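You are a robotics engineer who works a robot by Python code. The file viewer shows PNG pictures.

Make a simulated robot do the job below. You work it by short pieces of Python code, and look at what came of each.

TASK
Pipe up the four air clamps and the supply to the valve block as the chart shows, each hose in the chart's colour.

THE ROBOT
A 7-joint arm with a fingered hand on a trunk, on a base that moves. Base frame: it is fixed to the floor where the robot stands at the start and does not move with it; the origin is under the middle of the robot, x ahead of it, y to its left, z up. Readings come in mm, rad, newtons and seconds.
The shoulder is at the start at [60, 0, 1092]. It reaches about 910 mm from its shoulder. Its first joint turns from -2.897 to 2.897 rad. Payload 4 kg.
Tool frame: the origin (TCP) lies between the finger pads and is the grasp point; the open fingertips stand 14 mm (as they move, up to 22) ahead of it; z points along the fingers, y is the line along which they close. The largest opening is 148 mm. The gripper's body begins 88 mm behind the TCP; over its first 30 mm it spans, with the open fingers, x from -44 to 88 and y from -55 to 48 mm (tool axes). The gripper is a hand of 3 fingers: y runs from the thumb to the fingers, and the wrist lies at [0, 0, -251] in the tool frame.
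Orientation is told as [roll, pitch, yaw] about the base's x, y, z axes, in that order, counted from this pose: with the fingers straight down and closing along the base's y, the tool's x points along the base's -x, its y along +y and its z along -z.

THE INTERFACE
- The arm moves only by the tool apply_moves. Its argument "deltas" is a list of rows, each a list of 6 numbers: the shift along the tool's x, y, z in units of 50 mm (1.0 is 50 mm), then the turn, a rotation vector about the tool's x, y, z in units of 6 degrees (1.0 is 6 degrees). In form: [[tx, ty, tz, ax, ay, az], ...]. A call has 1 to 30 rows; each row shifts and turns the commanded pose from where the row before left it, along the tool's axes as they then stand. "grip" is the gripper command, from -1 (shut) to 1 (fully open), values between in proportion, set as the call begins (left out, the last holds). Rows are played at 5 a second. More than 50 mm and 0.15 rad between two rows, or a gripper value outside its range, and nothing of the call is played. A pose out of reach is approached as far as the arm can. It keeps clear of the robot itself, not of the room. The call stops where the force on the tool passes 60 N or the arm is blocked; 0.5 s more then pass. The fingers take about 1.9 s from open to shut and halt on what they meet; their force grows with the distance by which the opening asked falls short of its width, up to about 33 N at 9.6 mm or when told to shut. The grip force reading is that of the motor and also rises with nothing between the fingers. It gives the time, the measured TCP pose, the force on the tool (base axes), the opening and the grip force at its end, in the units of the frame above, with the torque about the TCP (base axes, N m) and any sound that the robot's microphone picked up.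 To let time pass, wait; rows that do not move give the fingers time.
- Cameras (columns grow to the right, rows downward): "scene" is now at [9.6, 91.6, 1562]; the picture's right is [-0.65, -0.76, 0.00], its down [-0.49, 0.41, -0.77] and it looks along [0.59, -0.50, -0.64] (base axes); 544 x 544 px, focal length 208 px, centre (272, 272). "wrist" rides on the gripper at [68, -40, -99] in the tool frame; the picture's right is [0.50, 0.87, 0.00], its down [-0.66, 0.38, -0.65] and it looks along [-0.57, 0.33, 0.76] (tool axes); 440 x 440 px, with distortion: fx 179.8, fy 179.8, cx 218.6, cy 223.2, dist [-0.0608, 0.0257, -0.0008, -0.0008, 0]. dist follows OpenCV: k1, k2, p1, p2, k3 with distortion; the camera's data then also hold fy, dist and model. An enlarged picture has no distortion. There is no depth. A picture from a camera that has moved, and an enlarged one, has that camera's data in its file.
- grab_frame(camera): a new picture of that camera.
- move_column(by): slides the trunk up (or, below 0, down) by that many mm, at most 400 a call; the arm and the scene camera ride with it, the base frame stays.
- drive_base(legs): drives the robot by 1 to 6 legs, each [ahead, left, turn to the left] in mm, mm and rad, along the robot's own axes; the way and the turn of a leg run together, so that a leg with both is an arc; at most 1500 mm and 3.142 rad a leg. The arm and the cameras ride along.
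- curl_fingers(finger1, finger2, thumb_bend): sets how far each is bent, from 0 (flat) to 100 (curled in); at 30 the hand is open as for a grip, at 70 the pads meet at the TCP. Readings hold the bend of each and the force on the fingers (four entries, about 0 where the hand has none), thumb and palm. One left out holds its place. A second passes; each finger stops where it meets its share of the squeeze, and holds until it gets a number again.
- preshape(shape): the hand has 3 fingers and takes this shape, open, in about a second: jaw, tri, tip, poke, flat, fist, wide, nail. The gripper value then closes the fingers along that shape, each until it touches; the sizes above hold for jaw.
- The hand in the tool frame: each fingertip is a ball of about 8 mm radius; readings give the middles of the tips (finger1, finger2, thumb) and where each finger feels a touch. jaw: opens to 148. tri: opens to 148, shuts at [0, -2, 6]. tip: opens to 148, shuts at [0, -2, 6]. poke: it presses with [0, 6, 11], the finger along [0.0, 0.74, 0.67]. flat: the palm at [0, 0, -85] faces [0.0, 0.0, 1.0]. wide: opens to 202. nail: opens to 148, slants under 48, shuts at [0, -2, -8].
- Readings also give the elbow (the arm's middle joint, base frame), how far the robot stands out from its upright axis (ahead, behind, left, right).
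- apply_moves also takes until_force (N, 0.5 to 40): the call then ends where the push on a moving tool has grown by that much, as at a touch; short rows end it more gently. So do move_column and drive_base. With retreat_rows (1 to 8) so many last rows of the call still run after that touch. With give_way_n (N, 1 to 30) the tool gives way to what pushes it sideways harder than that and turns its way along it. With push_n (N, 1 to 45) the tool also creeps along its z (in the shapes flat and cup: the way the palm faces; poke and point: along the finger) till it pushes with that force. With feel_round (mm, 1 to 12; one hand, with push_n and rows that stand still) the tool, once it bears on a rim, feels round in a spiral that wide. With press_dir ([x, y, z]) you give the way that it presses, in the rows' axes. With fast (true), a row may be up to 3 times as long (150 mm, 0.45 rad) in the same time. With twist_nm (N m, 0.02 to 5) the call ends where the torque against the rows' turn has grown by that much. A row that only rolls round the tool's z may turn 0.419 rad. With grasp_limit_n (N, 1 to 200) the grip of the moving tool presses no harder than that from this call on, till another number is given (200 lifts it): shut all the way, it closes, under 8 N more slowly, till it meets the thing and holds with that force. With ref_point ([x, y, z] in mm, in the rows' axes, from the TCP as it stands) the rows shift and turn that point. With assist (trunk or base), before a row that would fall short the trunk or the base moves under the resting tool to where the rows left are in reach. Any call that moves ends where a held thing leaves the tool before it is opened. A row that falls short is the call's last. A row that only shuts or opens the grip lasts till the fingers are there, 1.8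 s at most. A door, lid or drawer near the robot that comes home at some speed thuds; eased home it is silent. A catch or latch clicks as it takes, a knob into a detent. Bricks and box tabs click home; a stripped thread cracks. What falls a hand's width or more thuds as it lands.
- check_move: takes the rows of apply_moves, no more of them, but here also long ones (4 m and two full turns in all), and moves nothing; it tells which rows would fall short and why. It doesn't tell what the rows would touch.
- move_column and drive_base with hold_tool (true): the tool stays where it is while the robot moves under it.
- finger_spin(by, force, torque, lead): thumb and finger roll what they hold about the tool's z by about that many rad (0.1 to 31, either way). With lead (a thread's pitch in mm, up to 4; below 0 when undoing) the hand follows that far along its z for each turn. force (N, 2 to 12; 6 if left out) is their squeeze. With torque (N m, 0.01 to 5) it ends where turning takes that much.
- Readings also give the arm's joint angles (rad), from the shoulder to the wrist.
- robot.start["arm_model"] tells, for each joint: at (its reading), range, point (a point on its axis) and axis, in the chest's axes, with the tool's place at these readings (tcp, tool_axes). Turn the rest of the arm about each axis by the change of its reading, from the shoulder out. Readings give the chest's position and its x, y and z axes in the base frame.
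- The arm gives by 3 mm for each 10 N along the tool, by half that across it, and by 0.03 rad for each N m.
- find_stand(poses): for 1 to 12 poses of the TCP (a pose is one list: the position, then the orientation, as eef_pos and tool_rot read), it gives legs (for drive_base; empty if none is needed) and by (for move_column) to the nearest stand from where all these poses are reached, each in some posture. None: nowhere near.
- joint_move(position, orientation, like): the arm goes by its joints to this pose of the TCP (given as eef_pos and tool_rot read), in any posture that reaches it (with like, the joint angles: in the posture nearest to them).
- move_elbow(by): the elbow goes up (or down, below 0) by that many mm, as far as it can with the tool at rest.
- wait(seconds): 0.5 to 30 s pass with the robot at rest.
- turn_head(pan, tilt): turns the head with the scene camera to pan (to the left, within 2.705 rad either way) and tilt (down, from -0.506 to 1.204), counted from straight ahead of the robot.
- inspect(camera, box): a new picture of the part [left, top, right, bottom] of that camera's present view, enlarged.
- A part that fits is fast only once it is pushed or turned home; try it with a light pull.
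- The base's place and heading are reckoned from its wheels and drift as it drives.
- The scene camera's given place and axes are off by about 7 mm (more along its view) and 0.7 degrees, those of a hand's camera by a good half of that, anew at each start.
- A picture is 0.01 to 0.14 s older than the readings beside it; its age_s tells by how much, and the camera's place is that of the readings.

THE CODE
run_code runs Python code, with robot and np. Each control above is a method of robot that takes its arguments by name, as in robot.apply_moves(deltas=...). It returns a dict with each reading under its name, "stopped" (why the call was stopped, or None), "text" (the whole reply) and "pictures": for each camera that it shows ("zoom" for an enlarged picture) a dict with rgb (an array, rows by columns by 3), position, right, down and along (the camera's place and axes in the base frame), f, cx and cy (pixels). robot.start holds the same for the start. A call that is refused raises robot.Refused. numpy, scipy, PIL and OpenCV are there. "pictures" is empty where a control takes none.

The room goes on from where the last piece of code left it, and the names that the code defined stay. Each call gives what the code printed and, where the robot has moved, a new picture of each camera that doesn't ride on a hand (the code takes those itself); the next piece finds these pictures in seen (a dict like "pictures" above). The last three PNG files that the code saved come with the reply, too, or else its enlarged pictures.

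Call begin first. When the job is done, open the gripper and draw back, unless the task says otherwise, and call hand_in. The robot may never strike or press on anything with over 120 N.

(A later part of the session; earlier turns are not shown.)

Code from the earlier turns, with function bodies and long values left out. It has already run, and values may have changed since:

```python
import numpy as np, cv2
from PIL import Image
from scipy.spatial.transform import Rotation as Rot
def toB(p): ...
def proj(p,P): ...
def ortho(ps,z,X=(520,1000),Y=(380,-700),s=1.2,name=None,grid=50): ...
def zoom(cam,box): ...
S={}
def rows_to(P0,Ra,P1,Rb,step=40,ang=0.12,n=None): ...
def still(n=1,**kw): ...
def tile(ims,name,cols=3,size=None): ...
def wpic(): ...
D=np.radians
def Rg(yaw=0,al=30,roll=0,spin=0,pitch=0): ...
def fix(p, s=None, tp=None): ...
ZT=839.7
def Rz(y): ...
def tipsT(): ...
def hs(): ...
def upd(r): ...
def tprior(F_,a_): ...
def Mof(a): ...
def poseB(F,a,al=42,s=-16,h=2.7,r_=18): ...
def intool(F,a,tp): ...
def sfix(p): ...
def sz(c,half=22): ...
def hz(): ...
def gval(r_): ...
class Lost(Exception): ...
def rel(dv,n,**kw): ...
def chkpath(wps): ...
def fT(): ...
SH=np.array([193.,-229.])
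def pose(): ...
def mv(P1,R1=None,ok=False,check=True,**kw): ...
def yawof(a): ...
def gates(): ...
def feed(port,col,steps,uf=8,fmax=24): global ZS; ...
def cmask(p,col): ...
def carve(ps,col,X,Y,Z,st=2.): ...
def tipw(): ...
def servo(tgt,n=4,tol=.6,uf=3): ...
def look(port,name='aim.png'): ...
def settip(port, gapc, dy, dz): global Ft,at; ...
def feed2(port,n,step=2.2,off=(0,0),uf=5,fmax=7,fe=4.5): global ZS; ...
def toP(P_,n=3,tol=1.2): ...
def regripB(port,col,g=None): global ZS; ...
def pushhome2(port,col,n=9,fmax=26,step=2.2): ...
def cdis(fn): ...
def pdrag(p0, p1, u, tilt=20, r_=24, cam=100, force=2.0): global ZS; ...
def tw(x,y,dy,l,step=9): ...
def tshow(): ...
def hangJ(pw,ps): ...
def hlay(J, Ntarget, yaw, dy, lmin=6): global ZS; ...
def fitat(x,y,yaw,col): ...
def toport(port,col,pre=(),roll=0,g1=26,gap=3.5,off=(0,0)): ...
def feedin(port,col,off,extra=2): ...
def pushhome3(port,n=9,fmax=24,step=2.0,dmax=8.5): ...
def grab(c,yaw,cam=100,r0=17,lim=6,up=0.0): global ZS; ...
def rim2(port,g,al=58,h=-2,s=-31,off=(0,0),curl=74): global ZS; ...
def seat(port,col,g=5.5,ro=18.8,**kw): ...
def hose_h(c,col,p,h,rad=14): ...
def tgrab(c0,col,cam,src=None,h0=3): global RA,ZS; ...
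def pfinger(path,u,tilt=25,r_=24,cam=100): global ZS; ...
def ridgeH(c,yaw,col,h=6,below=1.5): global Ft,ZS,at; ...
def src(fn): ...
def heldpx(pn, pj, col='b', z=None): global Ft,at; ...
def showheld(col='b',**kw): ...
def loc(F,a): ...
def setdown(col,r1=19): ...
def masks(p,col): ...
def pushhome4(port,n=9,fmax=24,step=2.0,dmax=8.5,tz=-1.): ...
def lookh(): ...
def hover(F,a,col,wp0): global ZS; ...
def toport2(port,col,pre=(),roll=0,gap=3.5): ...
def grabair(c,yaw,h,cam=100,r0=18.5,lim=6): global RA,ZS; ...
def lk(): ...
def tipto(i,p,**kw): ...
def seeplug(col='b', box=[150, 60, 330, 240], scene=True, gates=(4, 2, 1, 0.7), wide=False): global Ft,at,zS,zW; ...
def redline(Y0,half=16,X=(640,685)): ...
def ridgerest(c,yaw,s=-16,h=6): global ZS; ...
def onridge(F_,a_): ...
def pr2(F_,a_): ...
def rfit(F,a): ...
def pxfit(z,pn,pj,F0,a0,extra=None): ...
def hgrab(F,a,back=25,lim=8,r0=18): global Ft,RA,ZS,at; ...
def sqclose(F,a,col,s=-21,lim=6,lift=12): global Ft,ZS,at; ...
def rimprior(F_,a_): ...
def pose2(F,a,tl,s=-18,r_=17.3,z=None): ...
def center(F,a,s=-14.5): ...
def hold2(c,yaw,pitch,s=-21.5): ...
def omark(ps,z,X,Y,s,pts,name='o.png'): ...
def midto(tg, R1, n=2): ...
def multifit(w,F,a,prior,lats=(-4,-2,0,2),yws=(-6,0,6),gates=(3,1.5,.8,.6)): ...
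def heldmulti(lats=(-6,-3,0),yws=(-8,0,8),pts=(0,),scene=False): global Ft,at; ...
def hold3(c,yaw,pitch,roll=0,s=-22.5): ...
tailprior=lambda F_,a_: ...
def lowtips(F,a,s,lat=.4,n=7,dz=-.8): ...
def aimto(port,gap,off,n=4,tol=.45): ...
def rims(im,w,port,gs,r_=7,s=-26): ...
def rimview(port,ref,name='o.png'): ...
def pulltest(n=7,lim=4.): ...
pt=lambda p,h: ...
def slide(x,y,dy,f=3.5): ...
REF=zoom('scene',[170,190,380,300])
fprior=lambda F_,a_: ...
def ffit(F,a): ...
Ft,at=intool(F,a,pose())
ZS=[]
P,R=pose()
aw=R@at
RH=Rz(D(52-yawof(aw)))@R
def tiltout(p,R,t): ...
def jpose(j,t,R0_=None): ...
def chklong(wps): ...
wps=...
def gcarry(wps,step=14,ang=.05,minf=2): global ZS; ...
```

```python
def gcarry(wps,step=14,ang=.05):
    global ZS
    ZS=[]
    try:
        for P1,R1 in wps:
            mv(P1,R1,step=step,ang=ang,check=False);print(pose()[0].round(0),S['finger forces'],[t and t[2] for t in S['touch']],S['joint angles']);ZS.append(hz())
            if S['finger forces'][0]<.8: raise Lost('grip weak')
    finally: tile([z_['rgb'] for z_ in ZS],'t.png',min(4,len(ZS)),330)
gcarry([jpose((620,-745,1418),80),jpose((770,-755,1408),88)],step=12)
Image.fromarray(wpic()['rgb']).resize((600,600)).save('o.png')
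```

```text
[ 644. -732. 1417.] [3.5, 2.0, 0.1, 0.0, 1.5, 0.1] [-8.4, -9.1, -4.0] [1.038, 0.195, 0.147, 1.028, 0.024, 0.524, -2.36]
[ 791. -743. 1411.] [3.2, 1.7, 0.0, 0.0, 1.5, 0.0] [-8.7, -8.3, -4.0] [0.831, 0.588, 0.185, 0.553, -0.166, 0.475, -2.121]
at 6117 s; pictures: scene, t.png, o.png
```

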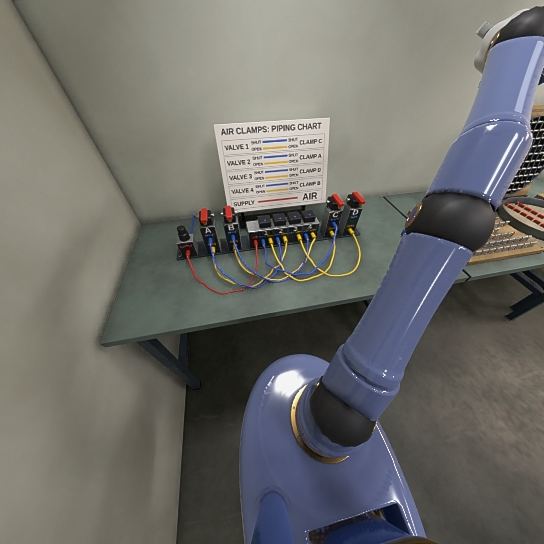

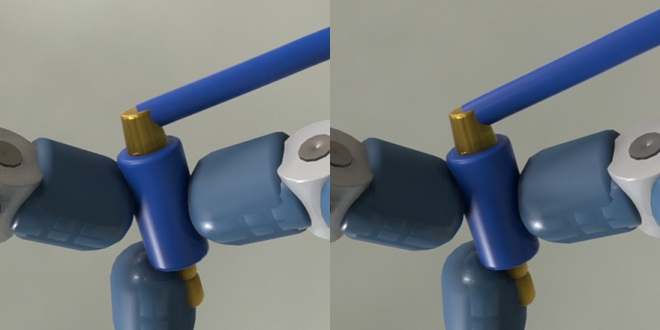

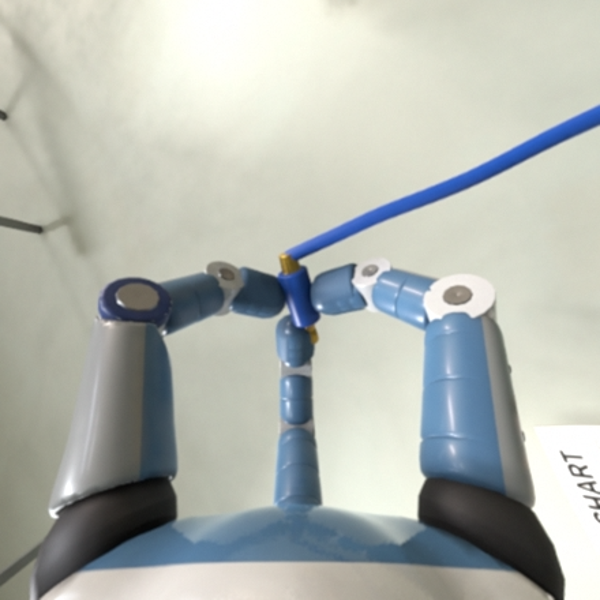

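```python
gcarry([jpose((772,-755,1375),87),jpose((738,-752,1330),82),jpose((670,-728,1285),70),jpose((622,-665,1225),48),jpose((606,-575,1135),24)],step=12)
Image.fromarray(wpic()['rgb']).resize((600,600)).save('o.png')
```

```text
[ 794. -742. 1378.] [3.7, 1.9, 0.0, 0.0, 1.9, 0.0] [-7.8, -8.7, -4.1] [0.852, 0.501, 0.182, 0.805, -0.164, 0.328, -2.098]
[ 758. -736. 1332.] [3.2, 1.9, 0.1, 0.1, 1.7, 0.1] [-8.0, -8.7, -4.5] [0.913, 0.361, 0.183, 1.101, -0.154, 0.253, -2.101]
[ 695. -716. 1286.] [4.7, 2.8, 0.0, 0.1, 2.3, 0.0] [-6.3, -9.2, -3.0] [1.04, 0.202, 0.25, 1.307, -0.075, 0.421, -2.215]
[ 643. -651. 1223.] [5.7, 2.7, 0.0, 0.0, 3.6, 0.1] [-5.7, -9.3, -2.4] [1.059, 0.108, 0.253, 1.365, -0.01, 0.84, -2.244]
[ 626. -559. 1131.] [5.8, 2.6, 0.0, 0.1, 3.4, 0.0] [-6.3, -8.7, -2.5] [0.967, 0.124, 0.281, 1.445, -0.051, 1.164, -2.11]
at 6129 s; pictures: scene, t.png, o.png
```

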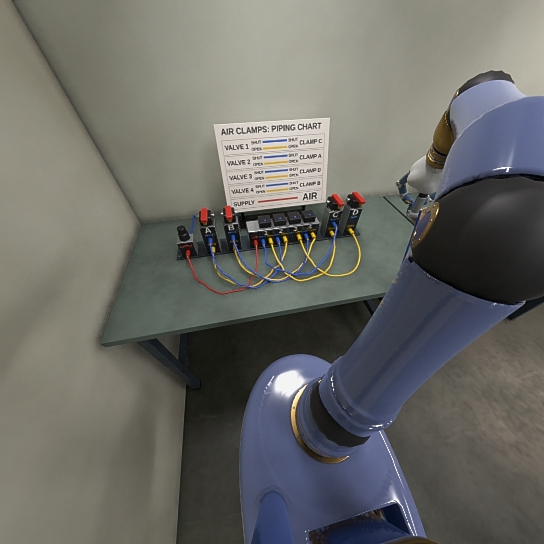

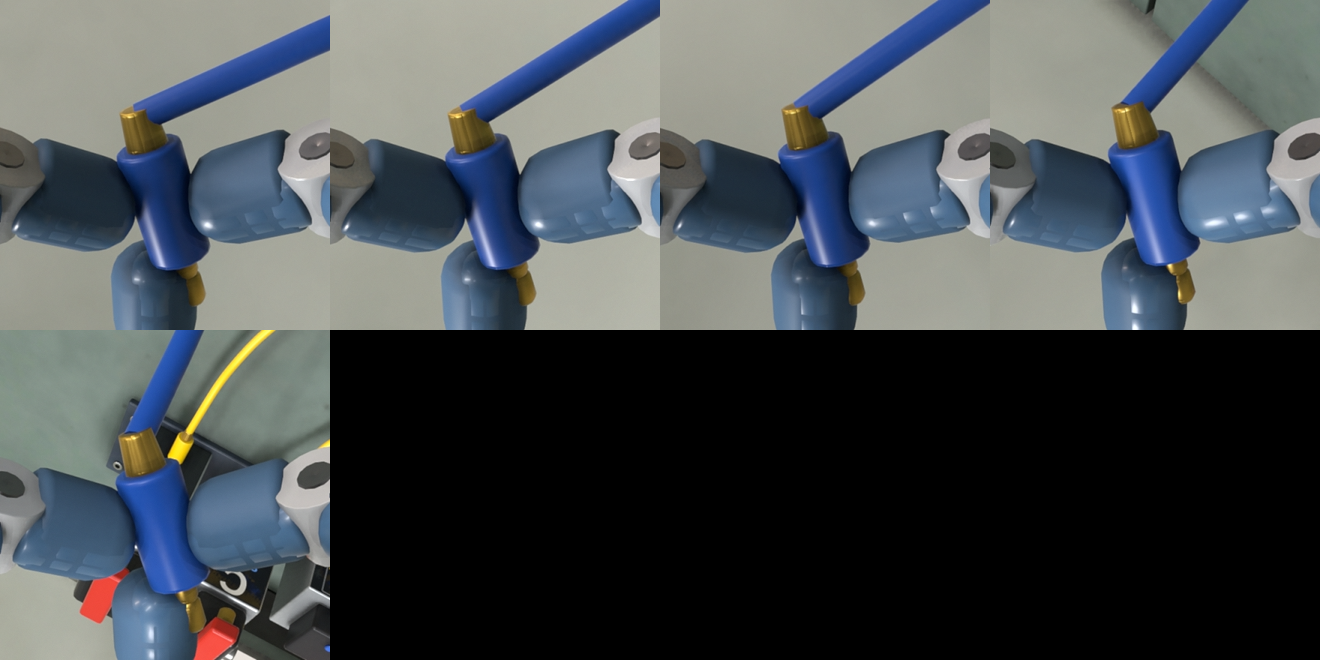

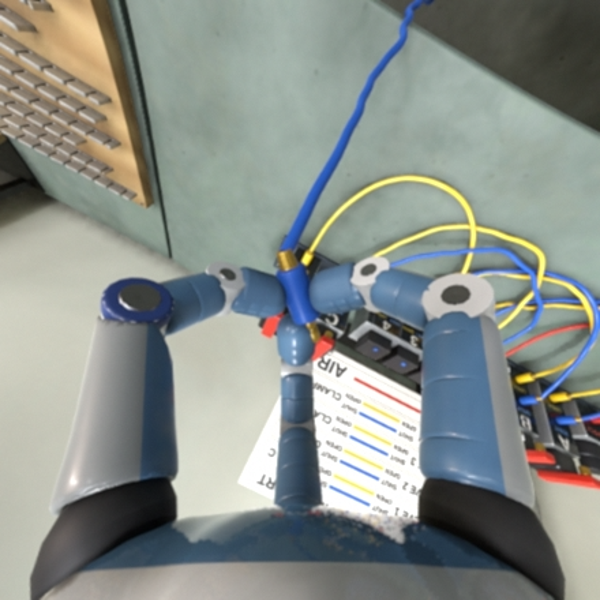

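```python
w=fix(wpic());w2=fix(zoom('wrist',[240,0,380,140]));ortho([w,w2],ZT+3,(450,900),(-400,-1000),1.5,'o.png')
tile([w2['rgb'],zoom('scene',[300,240,440,380])['rgb']],'t.png',2,544);print(S['finger forces'],S['touch'])
```

```text
[5.8, 2.6, 0.0, 0.1, 3.4, 0.0] [[10.6, 3.1, -6.3], [-7.2, 7.4, -8.7], [3.6, -9.7, -2.5]]
at 6129 s; pictures: o.png, t.png
```

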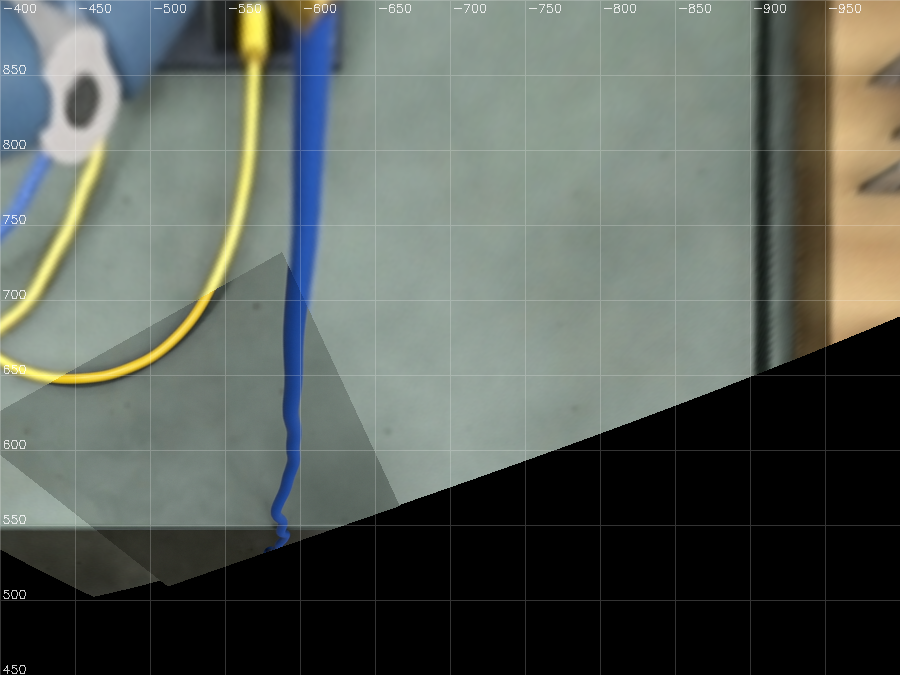

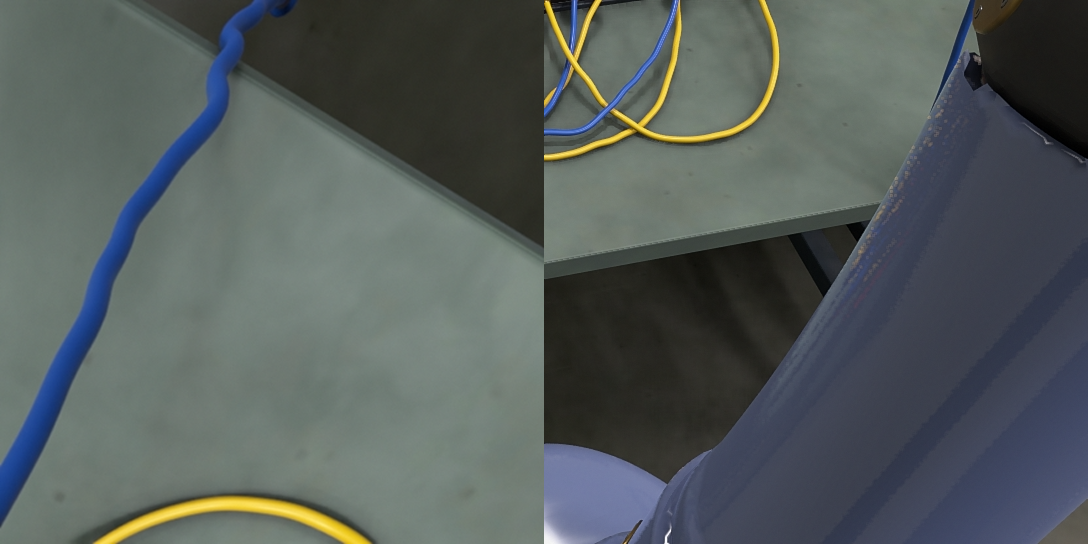

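```python
sp=sfix(dict(f=208,cx=272,cy=272))
for j in [(770,-755),(760,-660),(720,-640),(700,-600)]:
    print(j,[proj(sp,toB(np.array([j[0],j[1],z_]))).round(0).tolist() for z_ in (1408,1200,1000,860)])
print(S['finger forces'],S['time'])
```

```text
(770, -755) [[513.0, 50.0], [452.0, 152.0], [417.0, 211.0], [399.0, 240.0]]
(760, -660) [[480.0, 51.0], [426.0, 156.0], [395.0, 216.0], [380.0, 245.0]]
(720, -640) [[488.0, 53.0], [429.0, 162.0], [396.0, 223.0], [381.0, 252.0]]
(700, -600) [[480.0, 54.0], [421.0, 167.0], [389.0, 228.0], [374.0, 257.0]]
[5.8, 2.6, 0.0, 0.1, 3.4, 0.0] 6127.5
at 6129 s; pictures: none, as the robot has not moved
```

```python
W1=[jpose((545,-640,1230),45),jpose((505,-700,1330),62),jpose((510,-740,1415),75),jpose((620,-775,1400),82),jpose((690,-790,1362),84),jpose((765,-795,1352),88)]
W2=[jpose((745,-735,1350),82),jpose((715,-660,1325),70),jpose((675,-570,1265),52),jpose((640,-480,1175),30)]
t=chklong(W1+W2);print(t)
if t[1].startswith('every'):
    gcarry(W1+W2,step=14,ang=.06)
    w=fix(wpic());ortho([w],ZT+3,(450,900),(-300,-1000),1.5,'o.png')
```

```text
(10, 'every row is in reach')
[ 566. -627. 1226.] [5.4, 2.5, 0.0, 0.1, 2.7, 0.1] [-5.7, -9.3, -2.4] [1.077, -0.068, 0.148, 1.524, 0.065, 0.901, -2.37]
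[ 529. -689. 1325.] [5.4, 2.0, 0.0, 0.1, 3.3, 0.0] [-5.9, -8.9, -2.3] [1.105, -0.079, 0.052, 1.41, 0.079, 0.728, -2.501]
[ 534. -733. 1409.] [5.5, 1.9, 0.0, 0.0, 3.3, 0.1] [-5.9, -10.4, -2.5] [1.101, 0.028, 0.016, 1.185, 0.115, 0.627, -2.552]
[ 644. -763. 1398.] [5.8, 1.9, 0.1, 0.0, 3.4, 0.0] [-5.6, -9.8, -2.2] [0.986, 0.232, 0.049, 1.072, 0.056, 0.405, -2.402]
[ 711. -779. 1363.] [5.7, 1.9, 0.1, 0.1, 3.5, 0.0] [-5.8, -10.3, -1.6] [0.927, 0.375, 0.068, 1.002, 0.047, 0.304, -2.354]
[ 786. -782. 1355.] [5.7, 1.8, 0.0, 0.0, 3.5, 0.1] [-6.2, -10.5, -2.4] [0.822, 0.567, 0.033, 0.78, 0.023, 0.26, -2.244]
[ 769. -719. 1354.] [5.6, 1.8, 0.0, 0.0, 3.3, 0.0] [-6.0, -9.6, -2.8] [0.78, 0.363, 0.028, 1.025, 0.01, 0.325, -2.199]
[ 735. -646. 1327.] [6.2, 1.8, 0.1, 0.0, 4.0, 0.0] [-4.8, -10.2, -2.3] [0.757, 0.168, 0.047, 1.216, 0.024, 0.539, -2.149]
[ 697. -557. 1268.] [4.8, 1.3, 0.0, 0.1, 3.4, 0.1] [-6.5, -9.2, -3.3] [0.705, 0.021, 0.07, 1.372, 0.012, 0.841, -2.065]
[ 661. -465. 1173.] [4.8, 1.2, 0.0, 0.0, 3.5, 0.0] [-5.5, -8.0, -2.8] [0.639, -0.028, 0.117, 1.522, 0.002, 1.124, -1.951]
at 6154 s; pictures: scene, t.png, o.png
```

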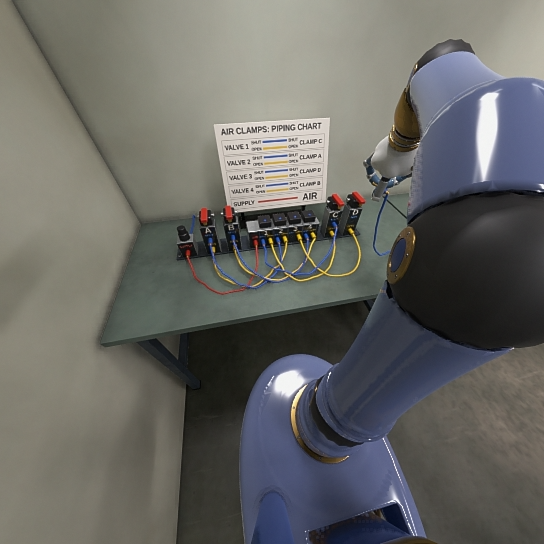

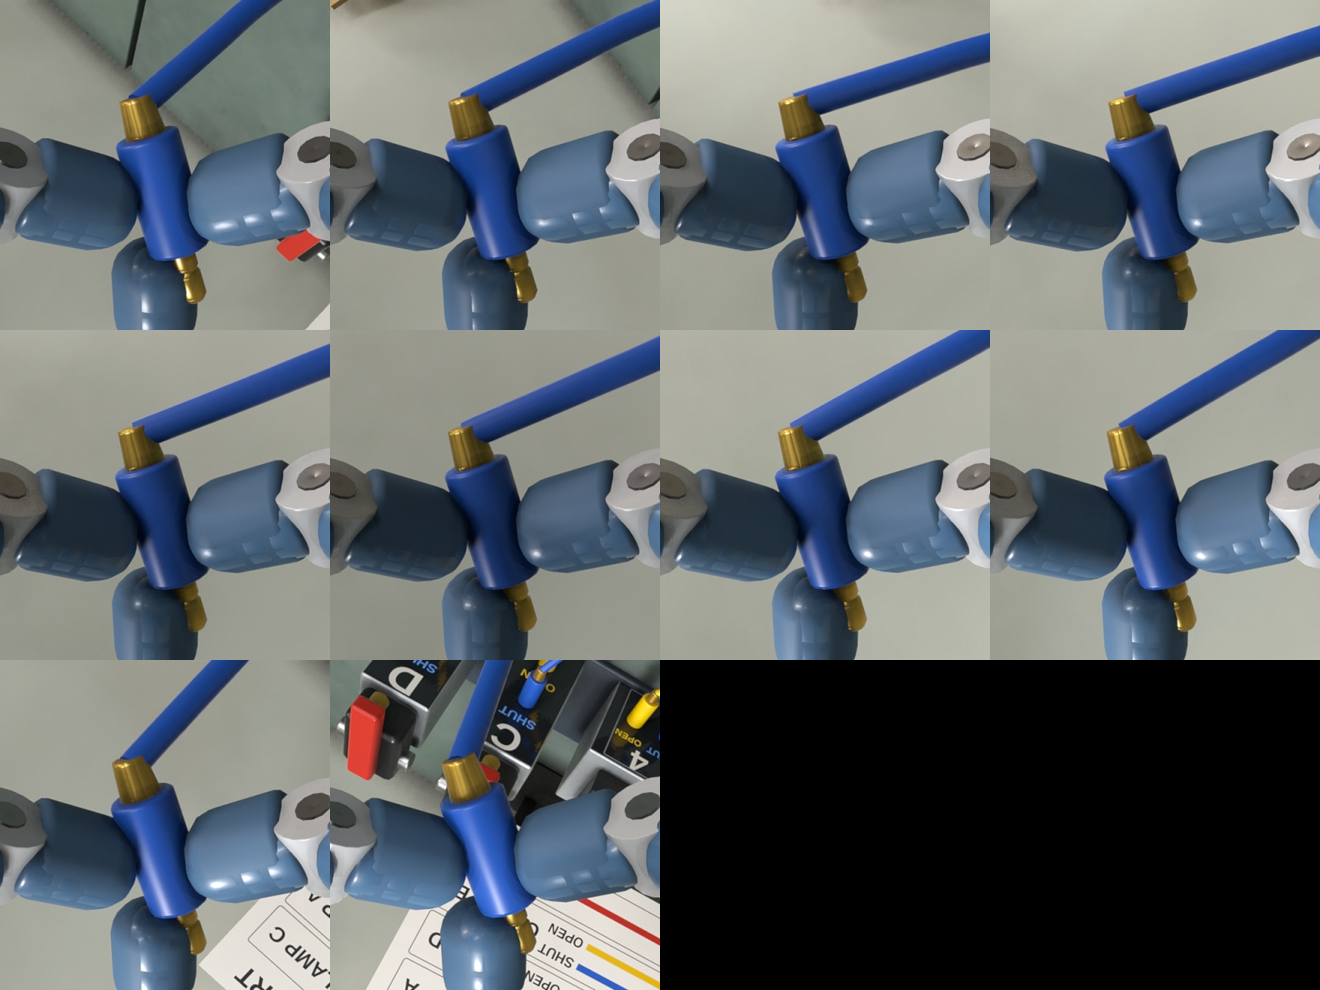

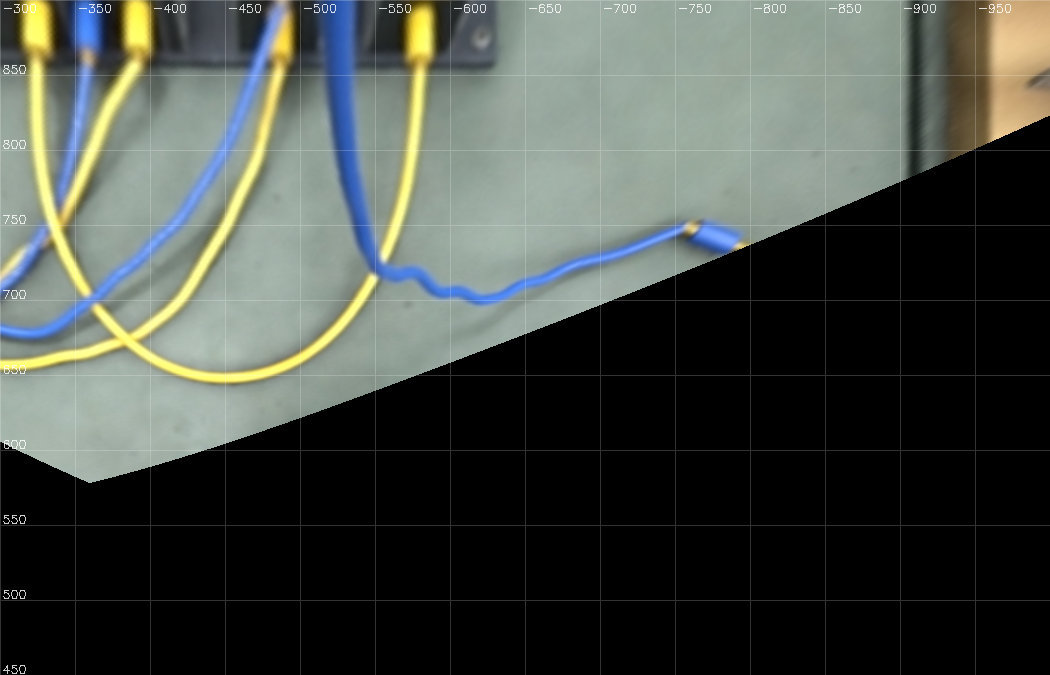

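```python
W3=[jpose((612,-405,1075),12),jpose((598,-350,965),0),jpose((598,-325,885),0)]
t=chklong(W3);print(t)
gcarry(W3,step=12,ang=.06)
w=fix(wpic());z2=sz(np.array([650,-520,ZT]),60);ortho([z2,w],ZT+3,(520,860),(-220,-850),1.7,'o.png')
```

```text
(3, 'every row is in reach')
[ 632. -389. 1073.] [4.6, 1.5, 0.1, 0.0, 3.2, 0.0] [-6.5, -7.8, -3.2] [0.564, 0.003, 0.171, 1.712, -0.002, 1.222, -1.826]
[ 617. -334.  958.] [4.5, 1.1, 0.0, 0.1, 3.2, 0.0] [-6.1, -8.4, -1.4] [0.48, 0.122, 0.22, 1.918, -0.033, 1.108, -1.677]
[ 616. -307.  880.] [4.7, 0.9, 0.0, 0.0, 3.7, 0.1] [-5.8, -9.7, -2.0] [0.499, 0.223, 0.325, 2.065, -0.091, 0.871, -1.552]
at 6161 s; pictures: scene, t.png, o.png
```

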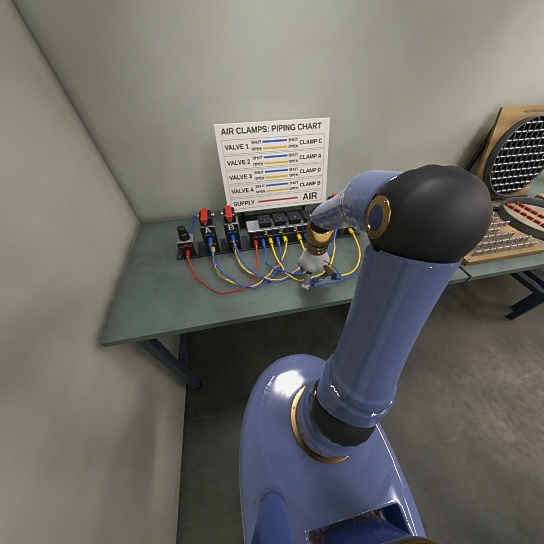

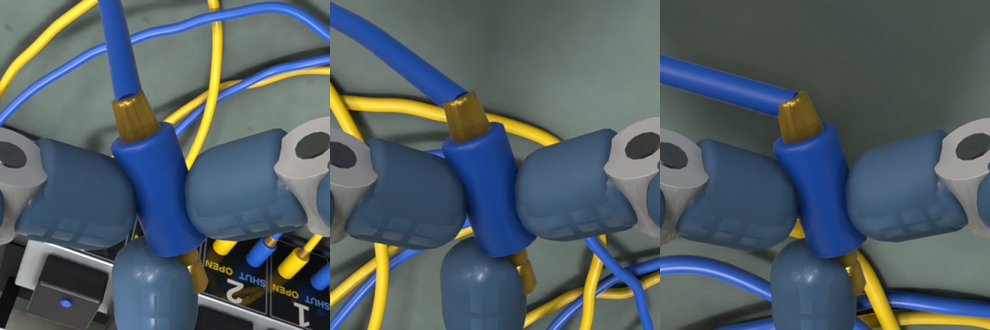

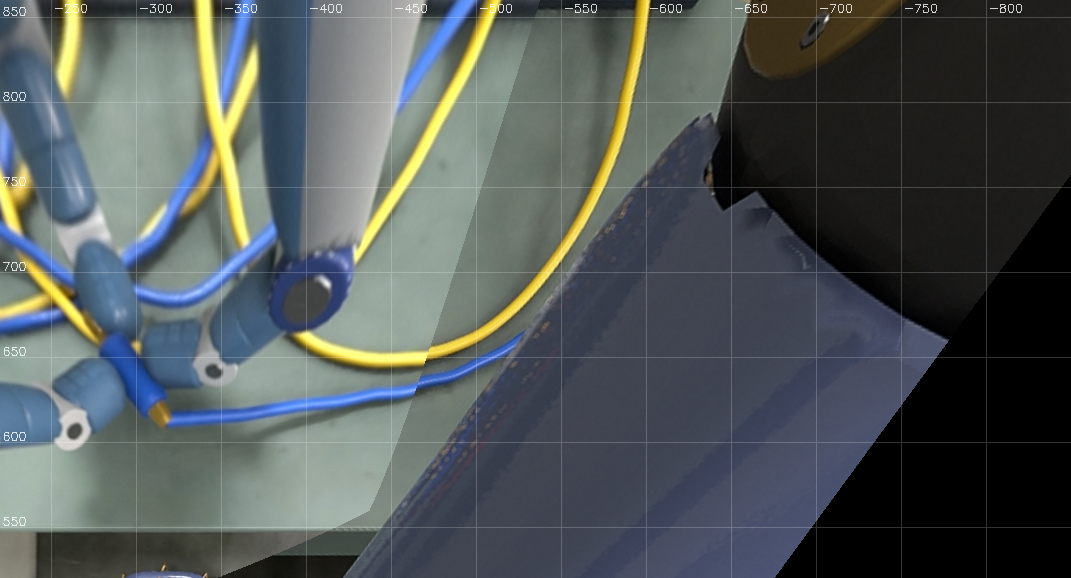

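```python
mv([613,-310,858],RH,step=4,until_force=2.5);still(1);r=rel([0,0,-19],12,until_force=1.5);still(1);print(r['stopped'] is not None,pose()[0].round(1),(tipsT()[:,2]-ZT).round(1),fT(),S['finger forces'],S['touch']);ZS=[hz()]
r=rel([0,0,-4],4,until_force=1.5);still(1);print(r['stopped'] is not None,pose()[0].round(1),(tipsT()[:,2]-ZT).round(1),fT(),S['finger forces']);ZS.append(hz())
still(1,grip=-1+2*32/148,grasp_limit_n=200);still(2);ZS.append(hz());hs()
rel([0,0,45],6);still(2);ZS.append(hz())
tile([z_['rgb'] for z_ in ZS],'t.png',4,330)
```

```text
True [ 614.6 -311.2  844.8] [13.5 14.1 15.2] [-0.9 -0.  -0.2] [5.1, 1.3, 0.1, 0.0, 3.7, 0.0] [[9.7, 3.6, -5.5], [-7.4, 7.6, -8.3], [4.0, -9.9, -4.1]]
True [ 615.  -311.1  842.6] [11.3 13.8 13. ] [ 0.5 -0.7 -0.1] [5.1, 1.8, 0.1, 0.1, 3.8, 0.0]
bend [66.0, 66.0, 55.0] ff [0.0, 0.0, 0.0, 0.0, 0.0, 0.0] gf 0.1 tips [[21.6, 12.1, -7.7], [-21.6, 11.8, -8.2], [0.0, -23.8, -7.8]] touch None
at 6172 s; pictures: scene, t.png
```

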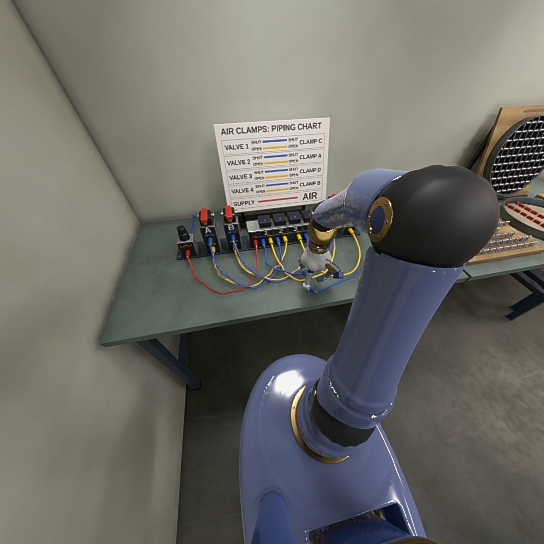

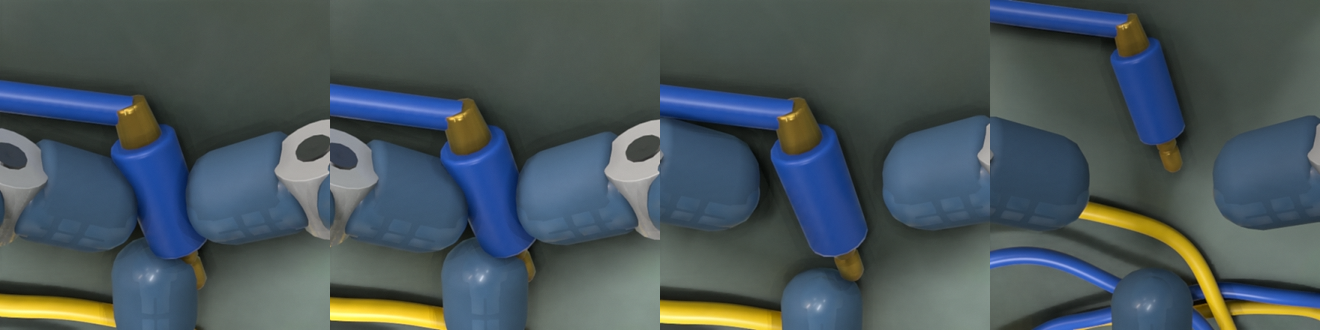

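```python
mv([610,-310,990],RH);mv([600,-150,1000],Rg(30,10,0,-30));upd(robot.preshape(shape='jaw'));still(1,grip=gval(20.5),grasp_limit_n=200);still(2);hs()
mv([560,50,1000],Rg(50,10,0,-30));still(1)
z2=sz(np.array([680,-540,ZT]),65);ortho([z2],ZT+3,(520,880),(-220,-900),1.8,'o.png')
N2=zoom('scene',[170,190,380,300]);g=lambda p:cv2.cvtColor(np.asarray(p['rgb']).astype(np.uint8),cv2.COLOR_RGB2GRAY).astype(np.float32)[150:260,330:500]
print(cv2.phaseCorrelate(g(REF),g(N2)), S['chest position'], S['trunk travel left (down, up)'])
```

```text
bend [64.0, 63.0, 63.0] ff [0.1, 0.0, 0.0, 0.0, 0.0, 0.0] gf 0.2 tips [[17.1, 10.4, 6.0], [-16.9, 10.5, 6.3], [0.1, -21.0, 6.5]] touch None
((0.6238521111833393, -0.15543296061765943), 0.10806514324965301) [86.3, -285.6, 991.1] [-427.0, 163.0]
at 6184 s; pictures: scene, o.png
```

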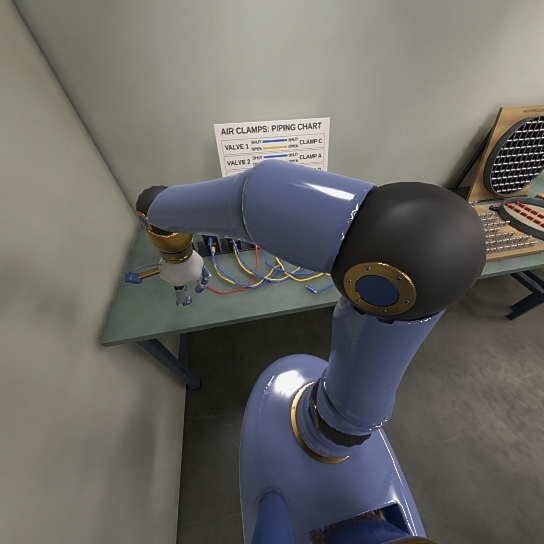

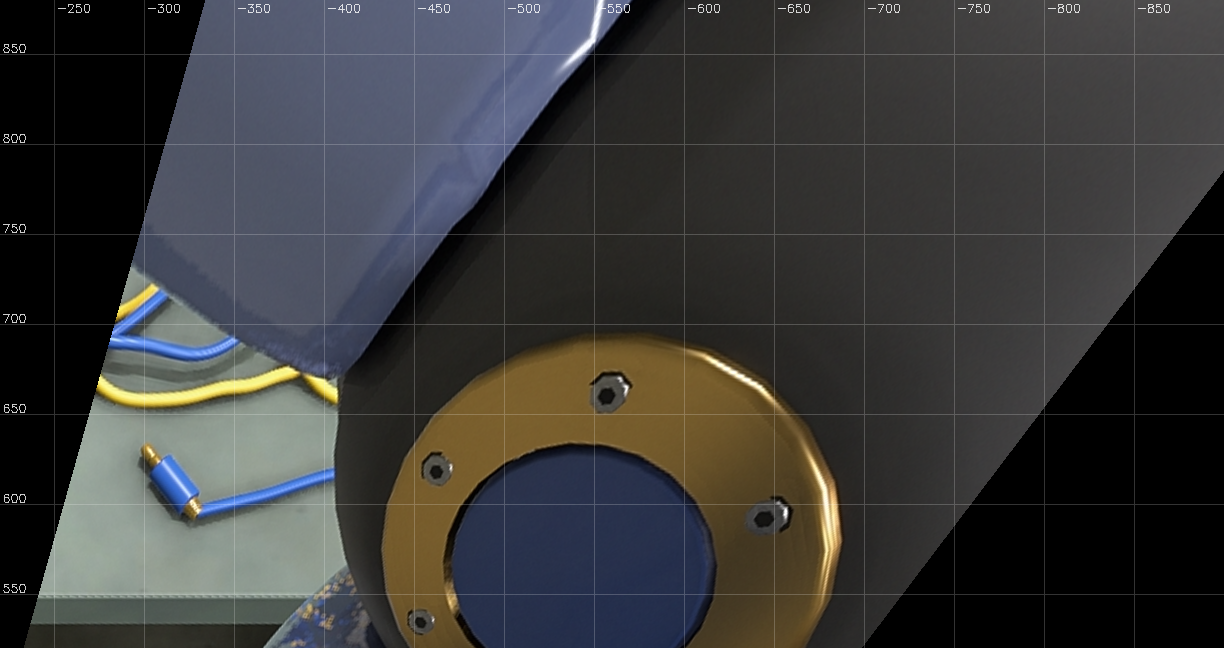

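```python
F,a=fitat(619,-308,36,'b')
mv([620,-300,1010],Rg(10,10,0,-30));mv([640,-520,1020],Rg(20,0,0,-30));still(1,grip=gval(50));still(1)
w=fix(wpic());ortho([w],ZT+3,(520,880),(-280,-920),1.8,'o.png');still(1,grip=gval(20.5))
```

```text
[ 618.5 -307.   846.7] 38.4 [140] 0.143
at 6192 s; pictures: scene, o.png
```

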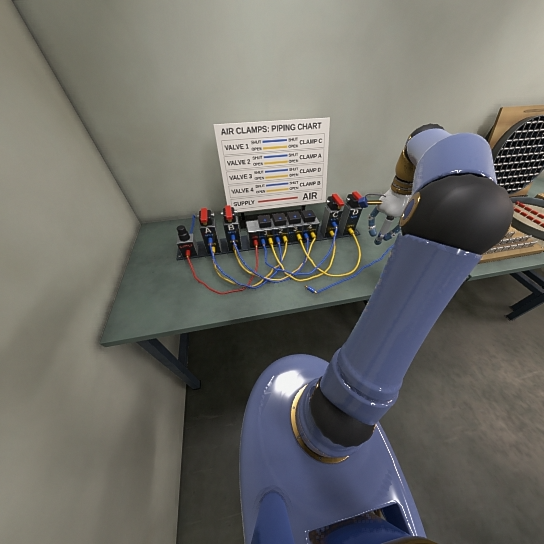

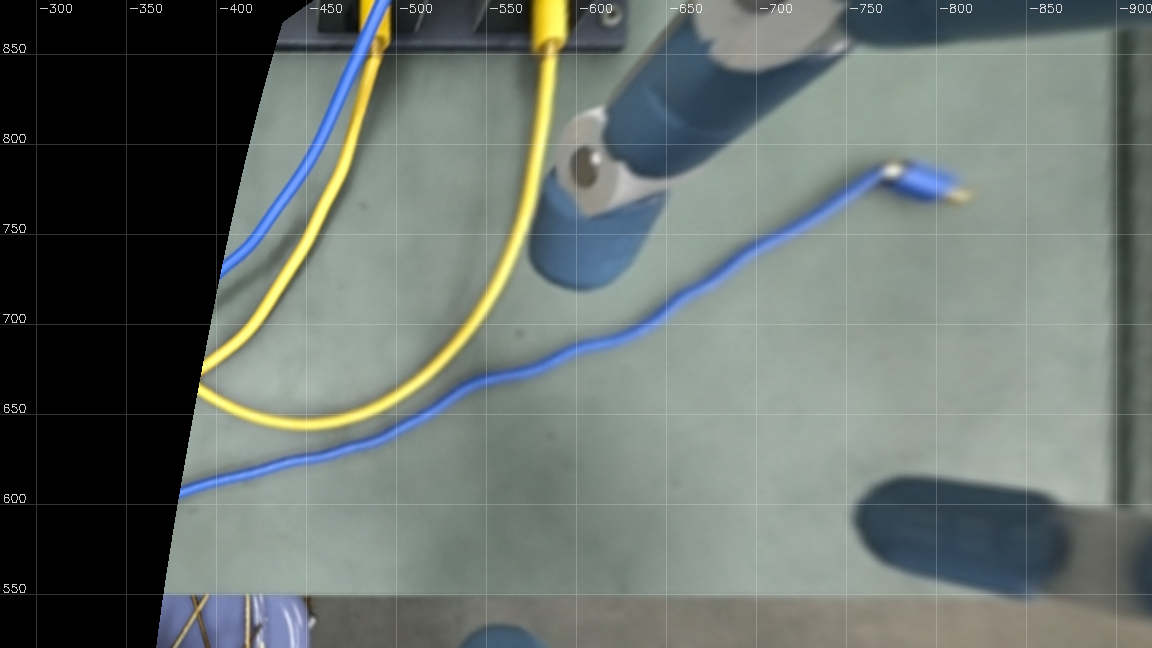

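```python
AL=44;DY=hose_h(np.array([646,-442.]),'y',w,3,10);print(DY)
F,a=hover(F,a,'b',[([650,-400,990],Rg(35,22,0,-30))])
```

```text
None
44 every row is in reach
[1.007, 0.201, 0.288, 2.426, 1.168, 0.77, -1.321]
refit [-2.1  1.  -0. ] [0.792 0.61  0.001] [159] 0.204
[[1.2, -2.0, 35.1], [-20.3, -19.2, 13.6], [-21.3, 15.1, 13.4]]
at 6197 s; pictures: scene, fit.png
```

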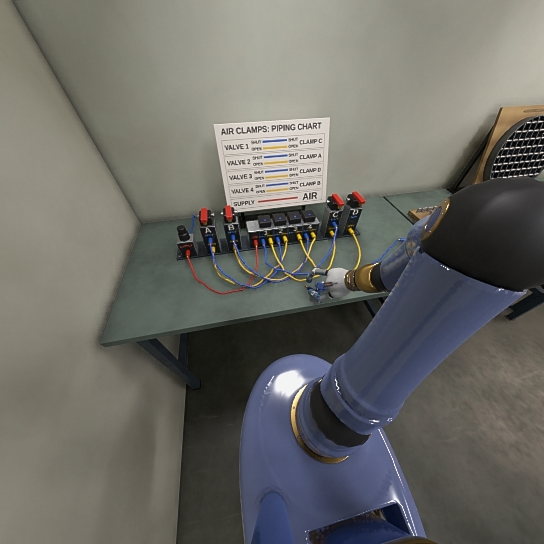

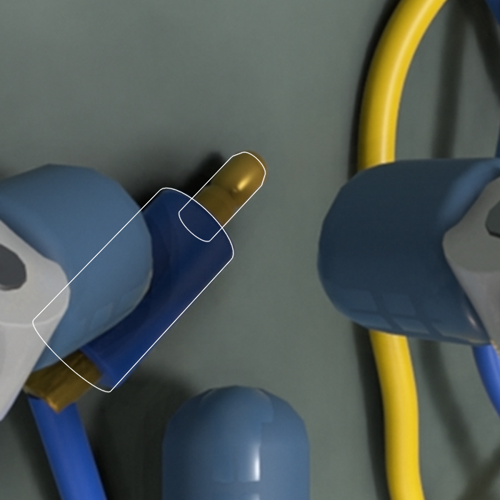

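```python
sqclose(F,a,'b'); showheld('b',gates=(3,1.5,.8,.6),sa=.15)
```

```text
over [[-5.8, 0.9, 22.9], [-21.0, -12.5, 7.1], [-22.1, 12.6, 8.1]]
down 0 [-0.9 -0.5  3.5] [0.0, 0.4, 0.0, 0.0, 3.7, 0.0] [[-6.1, 0.9, 23.0], [-21.3, -12.5, 7.2], [-21.4, 13.0, 6.7]] [-1.5  1.   4.6]
half [0.0, 2.2, 0.1, 0.0, 4.9, 0.0] [[-7.1, 0.3, 20.4], [-20.4, -10.0, 5.3], [-21.0, 11.6, 5.0]] [-1.5  0.5  4.8]
closed [0.0, 2.3, 0.1, 0.1, 4.9, 0.1] [[-7.1, 0.3, 20.4], [-20.9, -9.9, 6.7], [-21.0, 11.6, 5.0]] [-1.3  0.7  4.4]
pressed [0.0, 2.1, 0.0, 0.1, 3.4, 0.0] [[-7.5, 0.9, 20.4], [-20.4, -10.3, 6.7], [-21.4, 12.2, 5.0]] [-0.8 -0.2  2.5]
up [0.1, 0.1, 0.0, 0.0, 0.1, 0.0] [68.0, 68.0, 67.0]
held [0.1, 0.1, 0.0, 0.0, 0.1, 0.0] [68.0, 68.0, 67.0]
Traceback (most recent call last):
  File "code654", line 1, in <module>
    sqclose(F,a,'b'); showheld('b',gates=(3,1.5,.8,.6),sa=.15)
    ~~~~~~~^^^^^^^^^
  File "code552", line 15, in sqclose
    if S['finger forces'][1]<.5: raise Lost('not lifted')
                                 ^^^^^^^^^^^^^^^^^^^^^^^^
Lost: not lifted
at 6209 s; pictures: scene, t.png
```

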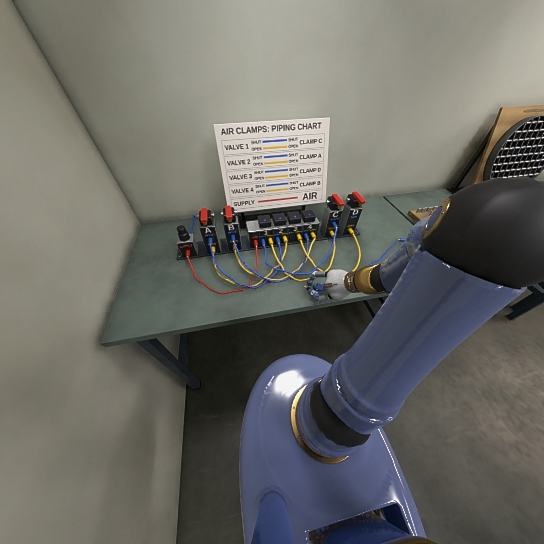

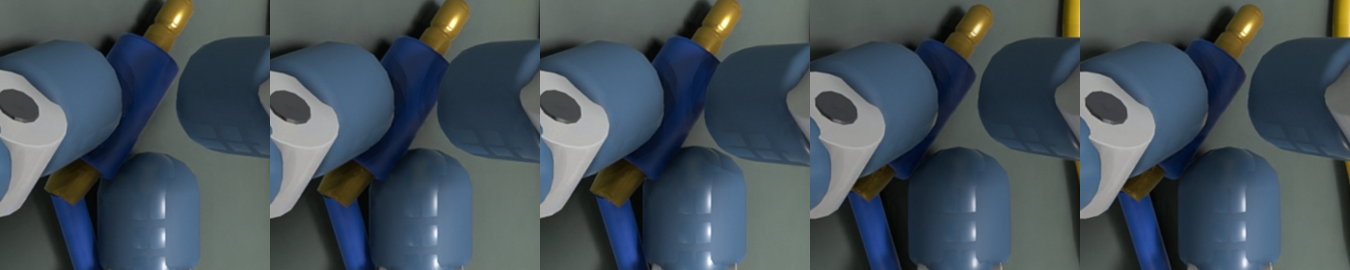

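```python
def rnow(): return np.linalg.norm(np.array(S['fingertips'])[:,:2],axis=1).round(1)
for r_ in (20.5,17.3,20.5,18.5,17.0,20.5):
    still(1,grip=gval(r_),grasp_limit_n=200);a1=rnow();still(2);print(r_,a1,rnow(),S['gripper_width'])
w=hz();Fn,an,inf=multifit(w,F,a,tprior,lats=(-2,2,5),yws=(0,8));Image.fromarray(inf['ims'][0][60:760,100:800]).resize((500,500)).save('fit.png')
```

```text
20.5 [21.  20.6 21.3] [21.  21.1 21.3] 25.2
17.3 [14.3 13.9 15.2] [18.  16.5 16.6] 18.1
20.5 [21.1 20.8 19.8] [21.1 20.8 19.8] 24.2
18.5 [13.5 14.2 15.1] [18.2 18.5 17.7] 21.7
17.0 [12.3 12.  14.2] [17.5 15.6 16.7] 18.4
20.5 [19.1 20.3 21.6] [20.8 20.3 21.6] 25.4
[ 614.6 -302.8  846.7] 44.0 0.0 [163] 0.162 [[-1.4, -3.3, 31.2], [-25.4, -17.9, 8.9], [-21.2, 18.0, 9.1]] [38.2 15.8 16.1]
at 6216 s; pictures: scene, fit.png
```

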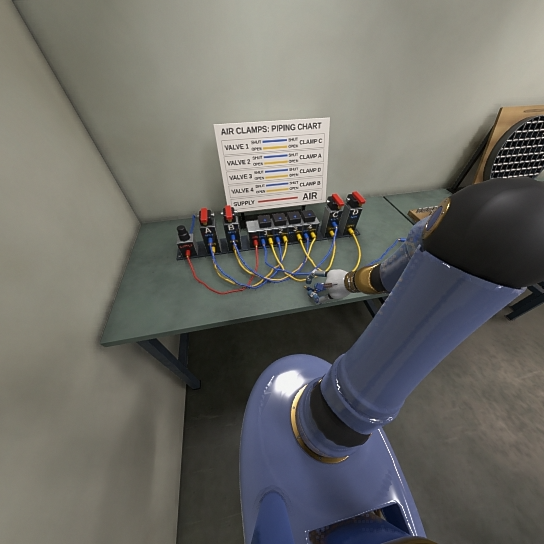

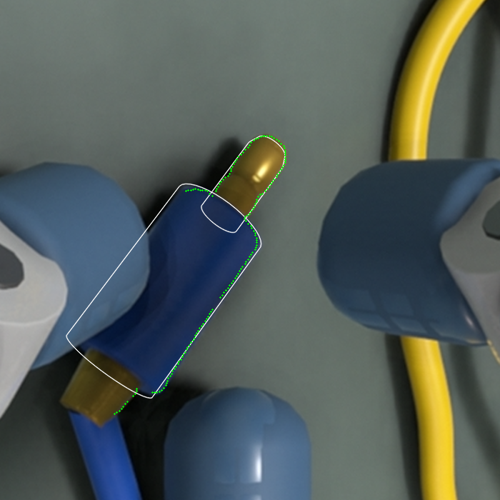

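```python
def sqclose2(F,a,col,s=-21,lim=6,lift=12):
    global ZS,Ft,at
    P_,R_=poseB(F,a,AL,s=s,h=2,r_=17.8);R_=Rot.from_rotvec(a*D(1.5)).as_matrix()@R_
    mv(P_+[0,0,14],R_,step=3,ang=.03,until_force=3);still(1,grip=gval(17.8),grasp_limit_n=200);still(3);print(rnow())
    for i in range(14):
        l=np.array(loc(F,a))[1:].mean(0);e=Mof(a)@np.array([s-l[0],.3-l[1],0]);dz=-3 if l[2]>9.5 else (-1.4 if np.linalg.norm(e)<1.6 or i>8 else 0)
        rel([np.clip(e[0]*.55,-1.2,1.2),np.clip(e[1]*.55,-1.2,1.2),dz],2);still(1);ff=S['finger forces']
        if max(ff[1],ff[4])>.7 or fT()[2]>2.2 or min(ff[1],ff[4])>.3: break
    print('down',i,S['finger forces'],loc(F,a),fT());ZS=[hz()]
    if np.array(loc(F,a))[1:,2].mean()>4.6: raise Lost('too high')
    still(1,grip=gval(14),grasp_limit_n=3);still(2);print('closed',S['finger forces'],loc(F,a),fT());ZS.append(hz())
    if fT()[2]<1.5: rel([0,0,-2],3,until_force=2);still(1);print('pressed',S['finger forces'],loc(F,a),fT())
    Ft,at=intool(F,a,pose())
    rel([0,0,lift+3],5);still(1);ZS.append(hz());print('up',S['finger forces'],S['bend'])
    if S['finger forces'][1]>.5: still(1,grip=gval(12),grasp_limit_n=lim);still(2)
    print('held',S['finger forces'],S['bend']);ZS.append(hz());tile([z_['rgb'][120:400,60:340] for z_ in ZS],'t.png',4,300)
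    if S['finger forces'][1]<.5: raise Lost('not lifted')
F,a=Fn,an;rel([0,0,6],2);sqclose2(F,a,'b'); showheld('b',gates=(3,1.5,.8,.6),sa=.15)
```

```text
[17.1 17.4 17.9]
down 6 [0.1, 0.1, 0.1, 0.0, 1.5, 0.0] [[-2.4, -1.8, 21.4], [-21.5, -16.0, 3.3], [-21.0, 13.4, 4.4]] [0.4 0.3 0.1]
closed [0.1, 2.1, 0.1, 0.0, 1.9, 0.0] [[-8.0, -1.1, 18.9], [-20.6, -14.9, 4.2], [-19.7, 10.6, 5.2]] [-0.3 -0.  -0.3]
pressed [0.1, 2.5, 0.0, 0.0, 3.3, 0.0] [[-8.4, 1.1, 17.2], [-21.1, -12.7, 2.5], [-20.2, 12.8, 3.5]] [-0.4  0.6  1.2]
up [0.0, 2.3, 0.0, 0.0, 2.2, 0.0] [69.0, 66.0, 66.0]
held [0.2, 4.9, 0.0, 0.0, 4.9, 0.0] [71.0, 67.0, 66.0]
contacts s [ -9.1 -20.8 -20.2] Ft [ 5.5  2.7 22.1] axis [0.99  0.067 0.121] tilt to z 44.1 [89] 0.15
F [ 614.9 -300.6  863.1] yaw 48.0 pitch -1.9 [[-13.8, -0.5, 14.3], [-21.9, -13.3, 2.7], [-20.5, 12.2, 2.5]] [0.2, 4.9, 0.0, 0.0, 4.9, 0.0]
at 6233 s; pictures: scene, t.png, o.png
```

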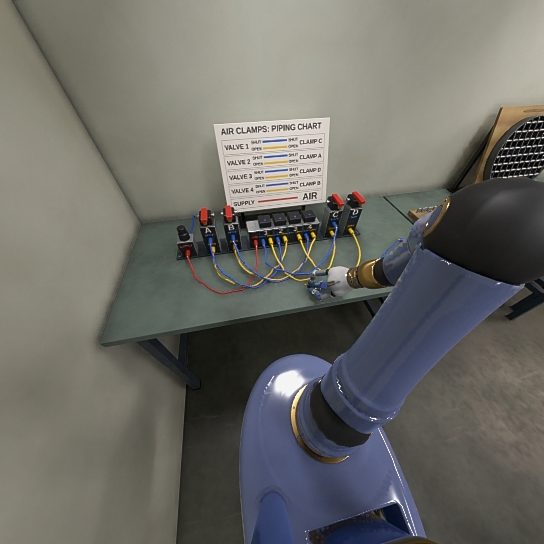

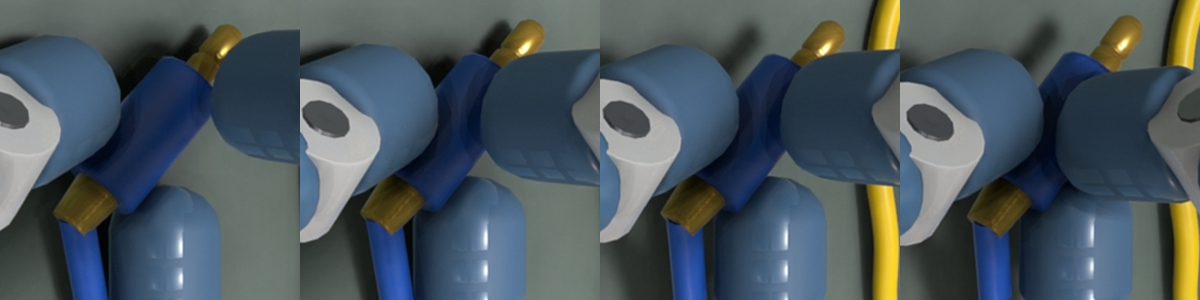

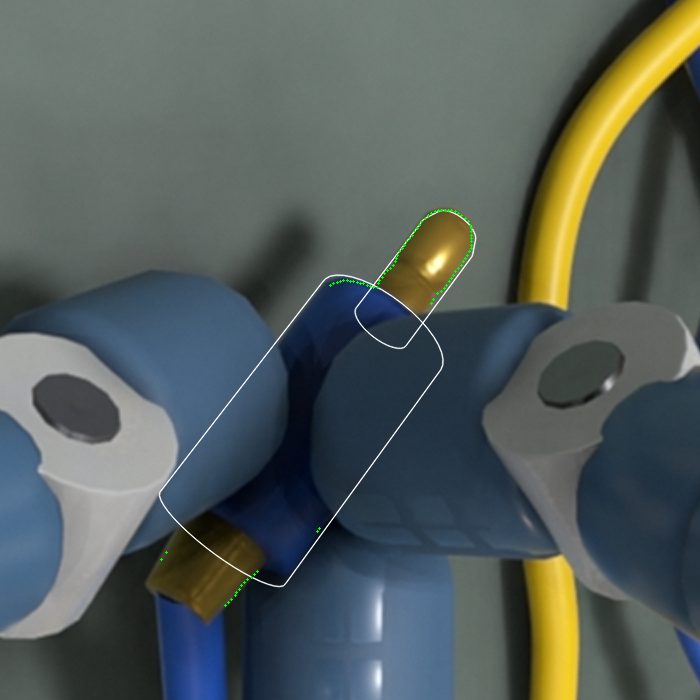

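```python
C0=np.array([646.,-444.])
wps=[hold3((606,-380,ZT+24),48,-5,s=-21),hold3((622,-430,ZT+25),47,-9,s=-21),hold3((C0[0],C0[1],ZT+22),47,-13,s=-21)]
print(chkpath(wps))
for P1,R1 in wps: mv(P1,R1,step=8,ang=.04)
still(1);print(S['finger forces'],S['bend'],S['joint angles']);P,R=pose();Fw=P+R@Ft;aw=R@at;print((Fw-21*aw).round(1))
w2=fix(zoom('wrist',[130,100,310,280]))
omark([w2],ZT+3,(610,710),(-380,-510),7,[(Fw,(255,0,0)),(Fw-21*aw,(0,255,0)),(Fw-26*aw,(255,0,0))]+[(t,(255,255,255)) for t in tipsT()])
ortho([fix(wpic())],ZT+3,(520,880),(-380,-950),1.2,'t.png')
```

```text
every row is in reach
[0.0, 5.4, 0.0, 0.0, 5.7, 0.1] [72.0, 66.0, 67.0] [0.904, 0.431, 0.129, 1.922, 0.686, 0.909, -0.948]
[ 645.6 -444.5  862.6]
at 6239 s; pictures: scene, o.png, t.png
```

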